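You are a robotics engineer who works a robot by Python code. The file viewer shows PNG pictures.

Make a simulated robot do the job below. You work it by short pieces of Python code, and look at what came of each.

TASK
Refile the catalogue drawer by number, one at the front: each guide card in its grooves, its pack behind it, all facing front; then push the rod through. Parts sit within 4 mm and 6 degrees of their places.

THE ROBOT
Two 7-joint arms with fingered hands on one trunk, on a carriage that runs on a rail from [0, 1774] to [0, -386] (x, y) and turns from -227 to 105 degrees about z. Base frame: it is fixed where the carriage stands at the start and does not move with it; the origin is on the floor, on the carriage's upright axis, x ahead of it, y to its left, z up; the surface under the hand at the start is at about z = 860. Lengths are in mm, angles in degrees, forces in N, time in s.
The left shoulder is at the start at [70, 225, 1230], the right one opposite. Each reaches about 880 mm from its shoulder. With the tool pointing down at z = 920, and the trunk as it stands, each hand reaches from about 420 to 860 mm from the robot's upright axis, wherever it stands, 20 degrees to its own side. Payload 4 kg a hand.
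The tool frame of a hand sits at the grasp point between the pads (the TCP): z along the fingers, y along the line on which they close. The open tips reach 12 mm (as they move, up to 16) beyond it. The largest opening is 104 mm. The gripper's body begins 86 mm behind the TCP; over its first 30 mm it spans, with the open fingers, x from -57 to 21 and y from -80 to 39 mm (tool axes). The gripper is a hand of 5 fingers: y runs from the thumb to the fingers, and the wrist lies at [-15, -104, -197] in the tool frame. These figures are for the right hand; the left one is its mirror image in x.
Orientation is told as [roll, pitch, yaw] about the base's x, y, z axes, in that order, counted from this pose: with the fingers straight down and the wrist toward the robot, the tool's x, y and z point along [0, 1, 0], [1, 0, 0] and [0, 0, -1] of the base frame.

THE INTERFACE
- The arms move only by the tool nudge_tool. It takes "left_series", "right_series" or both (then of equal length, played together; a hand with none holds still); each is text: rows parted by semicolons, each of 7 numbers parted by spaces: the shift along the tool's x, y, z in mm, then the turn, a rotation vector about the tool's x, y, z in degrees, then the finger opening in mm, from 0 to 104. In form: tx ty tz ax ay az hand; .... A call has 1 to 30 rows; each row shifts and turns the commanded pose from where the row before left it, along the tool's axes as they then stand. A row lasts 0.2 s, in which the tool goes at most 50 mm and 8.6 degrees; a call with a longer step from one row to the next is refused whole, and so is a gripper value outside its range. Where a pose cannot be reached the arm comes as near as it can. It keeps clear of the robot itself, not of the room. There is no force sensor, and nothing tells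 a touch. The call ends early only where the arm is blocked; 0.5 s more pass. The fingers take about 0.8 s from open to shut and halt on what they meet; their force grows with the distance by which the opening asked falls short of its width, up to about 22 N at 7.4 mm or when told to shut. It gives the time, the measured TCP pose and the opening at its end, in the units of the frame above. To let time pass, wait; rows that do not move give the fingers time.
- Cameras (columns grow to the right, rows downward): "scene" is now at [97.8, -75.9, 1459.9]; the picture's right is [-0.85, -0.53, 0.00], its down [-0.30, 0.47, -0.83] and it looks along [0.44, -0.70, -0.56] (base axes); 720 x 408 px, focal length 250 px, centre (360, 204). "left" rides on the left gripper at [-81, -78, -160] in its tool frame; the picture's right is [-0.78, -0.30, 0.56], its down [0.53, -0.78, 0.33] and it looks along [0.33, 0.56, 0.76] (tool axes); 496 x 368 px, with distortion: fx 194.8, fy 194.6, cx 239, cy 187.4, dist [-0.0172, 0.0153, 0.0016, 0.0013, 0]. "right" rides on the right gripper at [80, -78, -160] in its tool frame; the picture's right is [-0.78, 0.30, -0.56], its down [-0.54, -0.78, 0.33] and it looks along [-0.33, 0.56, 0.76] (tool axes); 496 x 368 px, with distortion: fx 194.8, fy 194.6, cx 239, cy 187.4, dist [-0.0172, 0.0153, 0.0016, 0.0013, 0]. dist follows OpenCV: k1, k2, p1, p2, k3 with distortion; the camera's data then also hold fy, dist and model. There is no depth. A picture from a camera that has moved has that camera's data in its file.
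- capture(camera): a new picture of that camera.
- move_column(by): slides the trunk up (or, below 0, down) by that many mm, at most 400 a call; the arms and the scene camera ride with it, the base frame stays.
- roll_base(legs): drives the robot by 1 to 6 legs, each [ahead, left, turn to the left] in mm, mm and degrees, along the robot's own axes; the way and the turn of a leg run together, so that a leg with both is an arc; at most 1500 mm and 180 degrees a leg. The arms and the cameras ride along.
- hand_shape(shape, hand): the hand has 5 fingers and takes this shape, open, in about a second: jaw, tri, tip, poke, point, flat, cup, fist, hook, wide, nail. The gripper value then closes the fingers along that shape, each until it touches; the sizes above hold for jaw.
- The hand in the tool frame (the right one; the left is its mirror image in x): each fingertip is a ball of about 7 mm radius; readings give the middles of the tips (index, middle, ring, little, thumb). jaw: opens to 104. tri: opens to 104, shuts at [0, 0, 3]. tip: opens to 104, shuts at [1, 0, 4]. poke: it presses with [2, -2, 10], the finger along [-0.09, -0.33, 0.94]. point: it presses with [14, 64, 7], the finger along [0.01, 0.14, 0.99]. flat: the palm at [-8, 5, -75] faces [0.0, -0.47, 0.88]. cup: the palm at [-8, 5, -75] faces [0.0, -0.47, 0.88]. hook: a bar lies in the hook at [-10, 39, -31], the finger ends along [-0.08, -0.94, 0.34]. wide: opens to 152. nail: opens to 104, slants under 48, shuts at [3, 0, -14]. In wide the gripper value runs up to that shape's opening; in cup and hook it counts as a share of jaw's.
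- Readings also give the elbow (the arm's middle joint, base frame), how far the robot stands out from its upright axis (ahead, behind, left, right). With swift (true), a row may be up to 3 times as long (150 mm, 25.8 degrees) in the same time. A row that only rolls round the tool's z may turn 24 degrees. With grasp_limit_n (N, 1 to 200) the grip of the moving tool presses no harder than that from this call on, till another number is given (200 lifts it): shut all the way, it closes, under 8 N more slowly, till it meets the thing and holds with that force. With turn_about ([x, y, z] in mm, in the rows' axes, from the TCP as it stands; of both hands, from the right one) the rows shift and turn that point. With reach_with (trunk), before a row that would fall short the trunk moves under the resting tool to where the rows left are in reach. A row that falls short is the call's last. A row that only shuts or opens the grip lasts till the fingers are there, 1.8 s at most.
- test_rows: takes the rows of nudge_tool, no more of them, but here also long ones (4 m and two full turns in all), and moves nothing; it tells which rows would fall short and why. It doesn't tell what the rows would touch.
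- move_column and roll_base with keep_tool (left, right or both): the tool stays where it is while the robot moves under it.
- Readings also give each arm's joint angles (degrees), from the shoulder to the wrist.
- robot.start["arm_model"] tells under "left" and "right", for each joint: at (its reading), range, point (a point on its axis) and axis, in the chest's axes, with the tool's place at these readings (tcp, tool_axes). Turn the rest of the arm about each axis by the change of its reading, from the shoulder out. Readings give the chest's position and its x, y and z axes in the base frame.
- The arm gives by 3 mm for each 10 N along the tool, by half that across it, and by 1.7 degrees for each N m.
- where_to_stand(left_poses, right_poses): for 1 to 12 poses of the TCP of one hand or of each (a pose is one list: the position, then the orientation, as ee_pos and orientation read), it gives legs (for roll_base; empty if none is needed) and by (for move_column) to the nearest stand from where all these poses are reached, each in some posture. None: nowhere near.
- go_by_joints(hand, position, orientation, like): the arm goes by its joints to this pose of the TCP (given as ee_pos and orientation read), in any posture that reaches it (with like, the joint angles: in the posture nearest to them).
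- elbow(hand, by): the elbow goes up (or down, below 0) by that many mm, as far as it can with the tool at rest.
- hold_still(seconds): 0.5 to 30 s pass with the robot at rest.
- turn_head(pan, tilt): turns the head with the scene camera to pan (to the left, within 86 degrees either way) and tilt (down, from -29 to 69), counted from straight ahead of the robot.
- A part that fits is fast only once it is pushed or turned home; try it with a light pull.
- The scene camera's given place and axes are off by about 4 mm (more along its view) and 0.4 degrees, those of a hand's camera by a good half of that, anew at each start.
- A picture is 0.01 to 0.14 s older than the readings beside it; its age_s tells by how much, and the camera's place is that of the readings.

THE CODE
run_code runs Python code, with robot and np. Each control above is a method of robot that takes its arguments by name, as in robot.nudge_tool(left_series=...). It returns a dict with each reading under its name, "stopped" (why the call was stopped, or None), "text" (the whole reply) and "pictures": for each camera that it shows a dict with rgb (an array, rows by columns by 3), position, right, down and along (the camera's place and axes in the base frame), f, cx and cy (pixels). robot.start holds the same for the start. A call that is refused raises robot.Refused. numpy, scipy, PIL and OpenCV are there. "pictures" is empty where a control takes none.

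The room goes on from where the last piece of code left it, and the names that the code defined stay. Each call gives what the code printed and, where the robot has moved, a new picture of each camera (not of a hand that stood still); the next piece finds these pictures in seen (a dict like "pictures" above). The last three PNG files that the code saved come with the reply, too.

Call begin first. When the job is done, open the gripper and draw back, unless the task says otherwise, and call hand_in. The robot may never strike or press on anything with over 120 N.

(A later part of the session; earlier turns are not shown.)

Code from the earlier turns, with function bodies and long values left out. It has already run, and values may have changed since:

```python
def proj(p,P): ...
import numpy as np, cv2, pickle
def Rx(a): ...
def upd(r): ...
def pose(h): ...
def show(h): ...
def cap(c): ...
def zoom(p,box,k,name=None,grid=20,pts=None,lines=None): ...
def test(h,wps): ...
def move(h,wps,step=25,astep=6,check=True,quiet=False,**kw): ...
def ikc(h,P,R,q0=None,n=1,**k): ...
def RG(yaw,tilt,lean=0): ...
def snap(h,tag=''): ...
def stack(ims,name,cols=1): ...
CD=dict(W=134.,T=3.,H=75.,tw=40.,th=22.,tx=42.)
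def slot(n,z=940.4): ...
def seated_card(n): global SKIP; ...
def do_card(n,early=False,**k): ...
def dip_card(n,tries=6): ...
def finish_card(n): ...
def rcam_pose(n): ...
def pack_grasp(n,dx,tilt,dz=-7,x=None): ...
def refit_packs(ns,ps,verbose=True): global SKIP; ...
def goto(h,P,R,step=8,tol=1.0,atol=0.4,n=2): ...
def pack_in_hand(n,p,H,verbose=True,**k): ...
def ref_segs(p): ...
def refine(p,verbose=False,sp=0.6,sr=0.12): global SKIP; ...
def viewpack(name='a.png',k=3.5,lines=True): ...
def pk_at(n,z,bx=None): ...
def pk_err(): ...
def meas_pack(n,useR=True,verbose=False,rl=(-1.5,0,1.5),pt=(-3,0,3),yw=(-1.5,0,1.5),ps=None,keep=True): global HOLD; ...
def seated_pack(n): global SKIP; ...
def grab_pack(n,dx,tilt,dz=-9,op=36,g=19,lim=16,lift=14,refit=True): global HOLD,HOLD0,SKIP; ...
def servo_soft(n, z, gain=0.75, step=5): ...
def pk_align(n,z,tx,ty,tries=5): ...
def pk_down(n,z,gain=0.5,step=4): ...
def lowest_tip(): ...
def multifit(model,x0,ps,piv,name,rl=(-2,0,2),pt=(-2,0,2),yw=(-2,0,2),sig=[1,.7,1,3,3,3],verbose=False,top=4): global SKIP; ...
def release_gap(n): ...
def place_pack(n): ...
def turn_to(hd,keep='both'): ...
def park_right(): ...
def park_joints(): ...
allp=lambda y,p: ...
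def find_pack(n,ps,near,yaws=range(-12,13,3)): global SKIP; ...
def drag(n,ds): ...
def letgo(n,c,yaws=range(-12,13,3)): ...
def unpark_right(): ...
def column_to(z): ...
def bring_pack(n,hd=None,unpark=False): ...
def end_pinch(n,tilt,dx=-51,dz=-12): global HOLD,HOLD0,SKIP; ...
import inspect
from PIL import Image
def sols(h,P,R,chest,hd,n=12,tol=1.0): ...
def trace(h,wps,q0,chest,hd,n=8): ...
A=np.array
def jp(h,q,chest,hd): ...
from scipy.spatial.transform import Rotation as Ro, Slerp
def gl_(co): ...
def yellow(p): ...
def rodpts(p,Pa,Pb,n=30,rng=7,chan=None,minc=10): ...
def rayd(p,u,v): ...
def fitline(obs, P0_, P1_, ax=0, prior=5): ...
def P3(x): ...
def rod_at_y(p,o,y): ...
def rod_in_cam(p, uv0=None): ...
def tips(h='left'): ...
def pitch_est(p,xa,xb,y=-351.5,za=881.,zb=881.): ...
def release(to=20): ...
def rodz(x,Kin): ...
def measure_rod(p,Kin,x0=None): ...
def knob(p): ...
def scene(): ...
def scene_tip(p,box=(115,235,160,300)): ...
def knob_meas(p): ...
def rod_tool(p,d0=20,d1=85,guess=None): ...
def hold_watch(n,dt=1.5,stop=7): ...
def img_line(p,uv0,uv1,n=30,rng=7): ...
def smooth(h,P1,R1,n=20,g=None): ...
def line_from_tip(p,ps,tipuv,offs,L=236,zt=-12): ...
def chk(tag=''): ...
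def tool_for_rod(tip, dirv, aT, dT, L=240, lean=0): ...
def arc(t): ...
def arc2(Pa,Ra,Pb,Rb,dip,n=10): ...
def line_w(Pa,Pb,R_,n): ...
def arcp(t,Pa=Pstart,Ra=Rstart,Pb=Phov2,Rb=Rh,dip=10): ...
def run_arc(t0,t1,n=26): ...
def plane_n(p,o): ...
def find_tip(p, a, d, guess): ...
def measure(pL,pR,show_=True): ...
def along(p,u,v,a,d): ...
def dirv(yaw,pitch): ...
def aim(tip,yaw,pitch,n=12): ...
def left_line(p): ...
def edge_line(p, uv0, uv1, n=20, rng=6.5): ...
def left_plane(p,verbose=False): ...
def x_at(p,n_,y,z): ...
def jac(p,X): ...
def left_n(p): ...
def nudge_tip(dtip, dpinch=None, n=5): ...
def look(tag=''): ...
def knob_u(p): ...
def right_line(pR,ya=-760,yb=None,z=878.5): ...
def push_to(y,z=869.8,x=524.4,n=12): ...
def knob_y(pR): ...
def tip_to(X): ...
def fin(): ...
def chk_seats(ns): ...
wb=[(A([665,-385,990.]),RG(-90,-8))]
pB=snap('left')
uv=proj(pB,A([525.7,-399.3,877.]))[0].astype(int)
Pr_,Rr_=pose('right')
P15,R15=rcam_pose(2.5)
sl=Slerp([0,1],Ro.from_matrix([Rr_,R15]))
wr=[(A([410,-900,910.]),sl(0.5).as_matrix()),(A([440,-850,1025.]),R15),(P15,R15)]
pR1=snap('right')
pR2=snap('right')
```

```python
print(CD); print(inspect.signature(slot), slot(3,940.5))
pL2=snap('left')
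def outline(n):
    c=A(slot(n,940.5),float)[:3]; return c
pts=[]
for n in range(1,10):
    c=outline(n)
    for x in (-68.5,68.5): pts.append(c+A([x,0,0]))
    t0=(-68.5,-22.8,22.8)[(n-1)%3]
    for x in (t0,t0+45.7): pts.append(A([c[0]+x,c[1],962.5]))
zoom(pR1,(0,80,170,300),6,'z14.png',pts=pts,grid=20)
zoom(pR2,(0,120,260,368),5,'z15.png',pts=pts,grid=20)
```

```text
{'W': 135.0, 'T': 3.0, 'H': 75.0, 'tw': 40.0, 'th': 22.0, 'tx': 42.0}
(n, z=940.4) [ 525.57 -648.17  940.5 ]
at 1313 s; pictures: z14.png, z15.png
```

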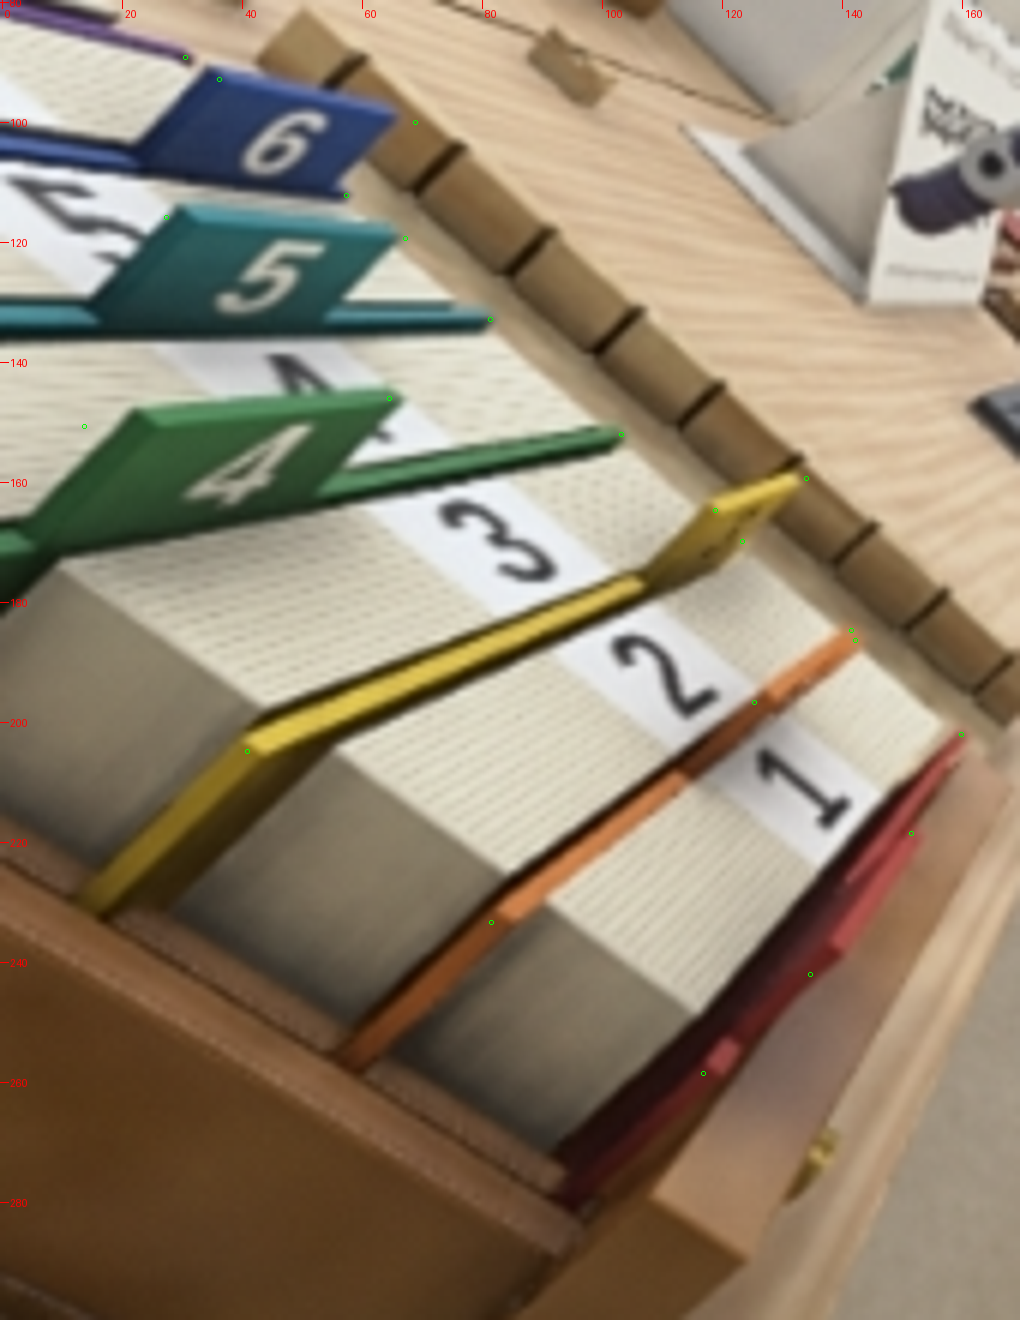

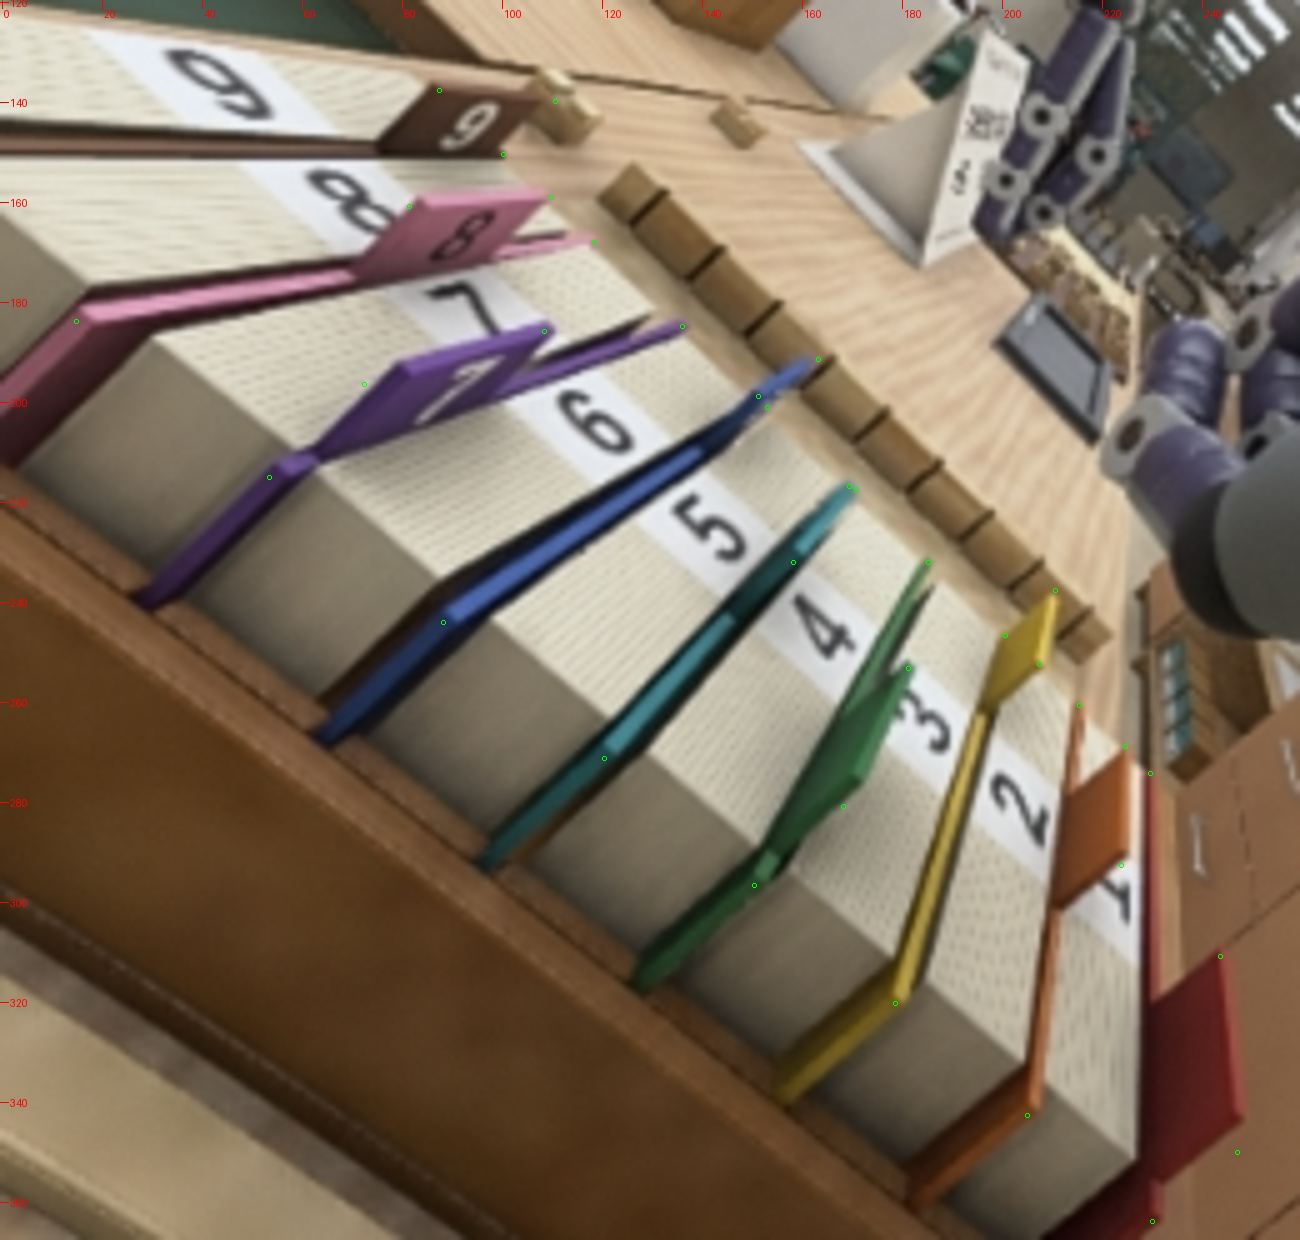

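```python
Pr_,Rr_=pose('right')
wr=[(Pr_+A([-20,-40,40]),Rr_),(A([380,-860,1090.]),R15)]
print(test('right',wr)[:60]); move('right',wr,step=20)
upd(robot.hand_shape(shape='jaw',hand='right'))
wl=[(A([740,-420,1090.]),RG(-90,10))]; print(test('left',wl)[:60]); move('left',wl,step=20)
upd(robot.hold_still(seconds=2)); show('left'); show('right')
ps=scene(); pR=snap('right')
Image.fromarray(ps['rgb']).resize((1440,816),Image.LANCZOS).save('s.png')
Image.fromarray(pR['rgb']).resize((992,736),Image.LANCZOS).save('r.png')
```

```text
every row is in reach
right fingertips at the last pose, as 
right pos [380.5, -861.7, 1091.4] ori [-15.5, -43.3, 15.5] open 0.0 q [99.5, 5.0, -98.9, 78.8, -6.2, 8.9, 94.7] elb [-143.5, -830.1, 1190.0] chest [-0.4, -383.3, 1137.6] t 1316.7 stop None
every row is in reach
left fingertips at the last pose, as n
left pos [740.7, -419.7, 1091.0] ori [10.3, -0.1, -89.6] open 103.1 q [98.2, 124.1, -65.0, 84.9, 105.5, -90.3, -51.1] elb [481.6, -171.4, 1126.7] chest [-0.2, -383.5, 1141.3] t 1319.5 stop None
left pos [740.5, -419.9, 1090.8] ori [10.3, 0.0, -89.6] open 103.1 q [98.2, 124.1, -65.0, 85.0, 105.5, -90.3, -51.0] elb [481.6, -171.4, 1126.7] chest [-0.2, -383.5, 1141.4] t 1321.5 stop None
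right pos [380.6, -861.1, 1090.9] ori [-15.5, -43.3, 15.5] open 99.0 q [98.9, 5.0, -98.8, 78.9, -6.4, 8.7, 94.4] elb [-145.1, -830.7, 1189.9] chest [-0.2, -383.5, 1141.4] t 1321.5 stop None
at 1322 s; pictures: scene, right, left, s.png, r.png
```

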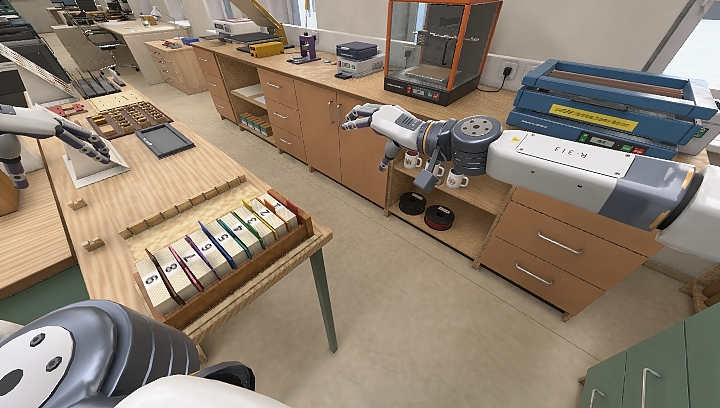

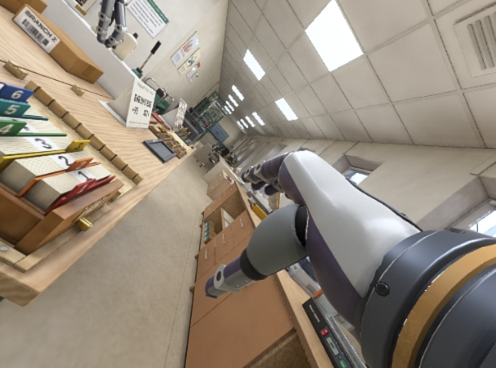

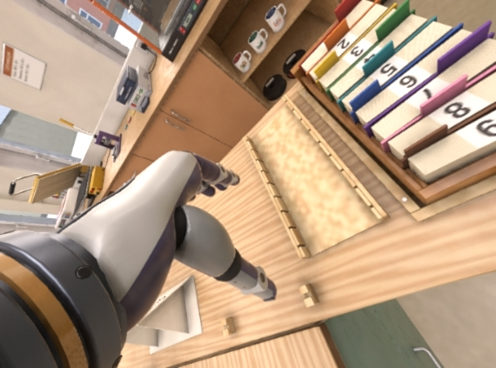

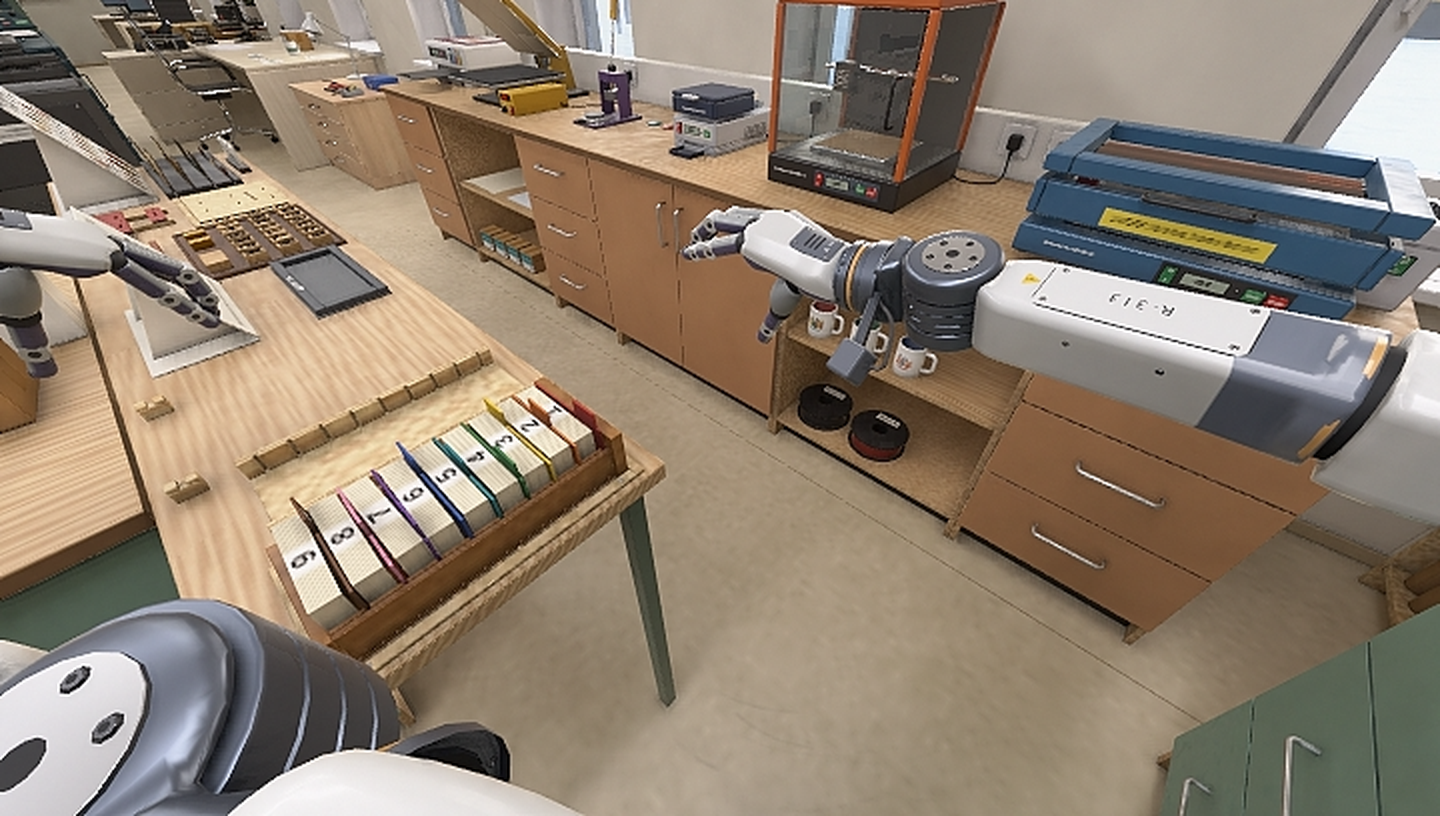

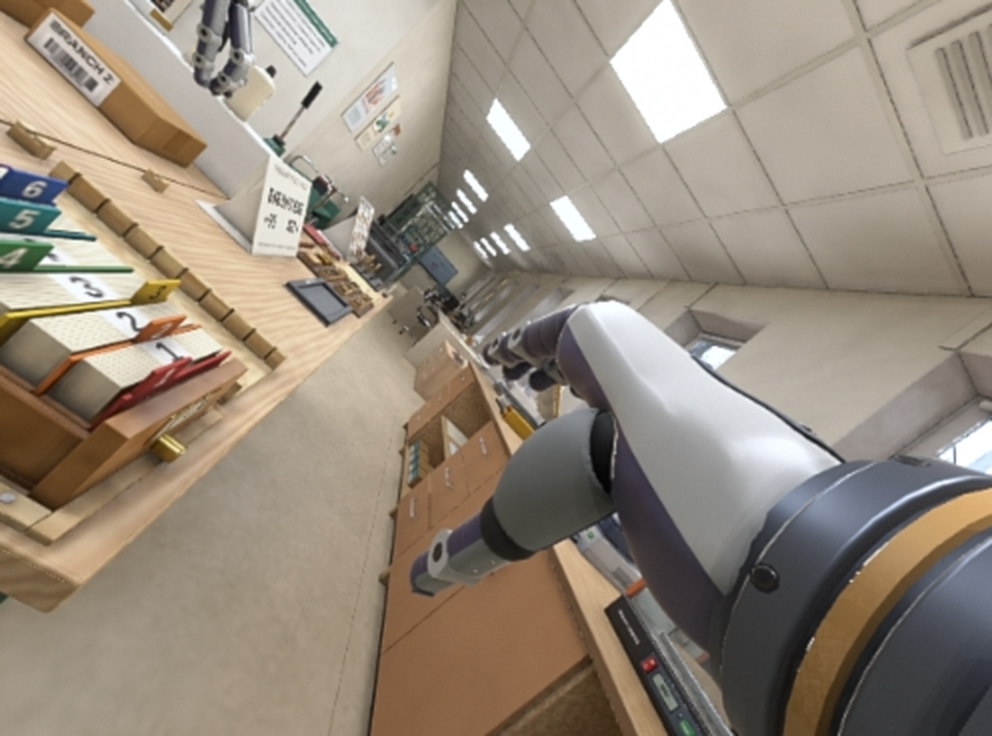

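Request:
hand_in()

```text
Handed in.
```

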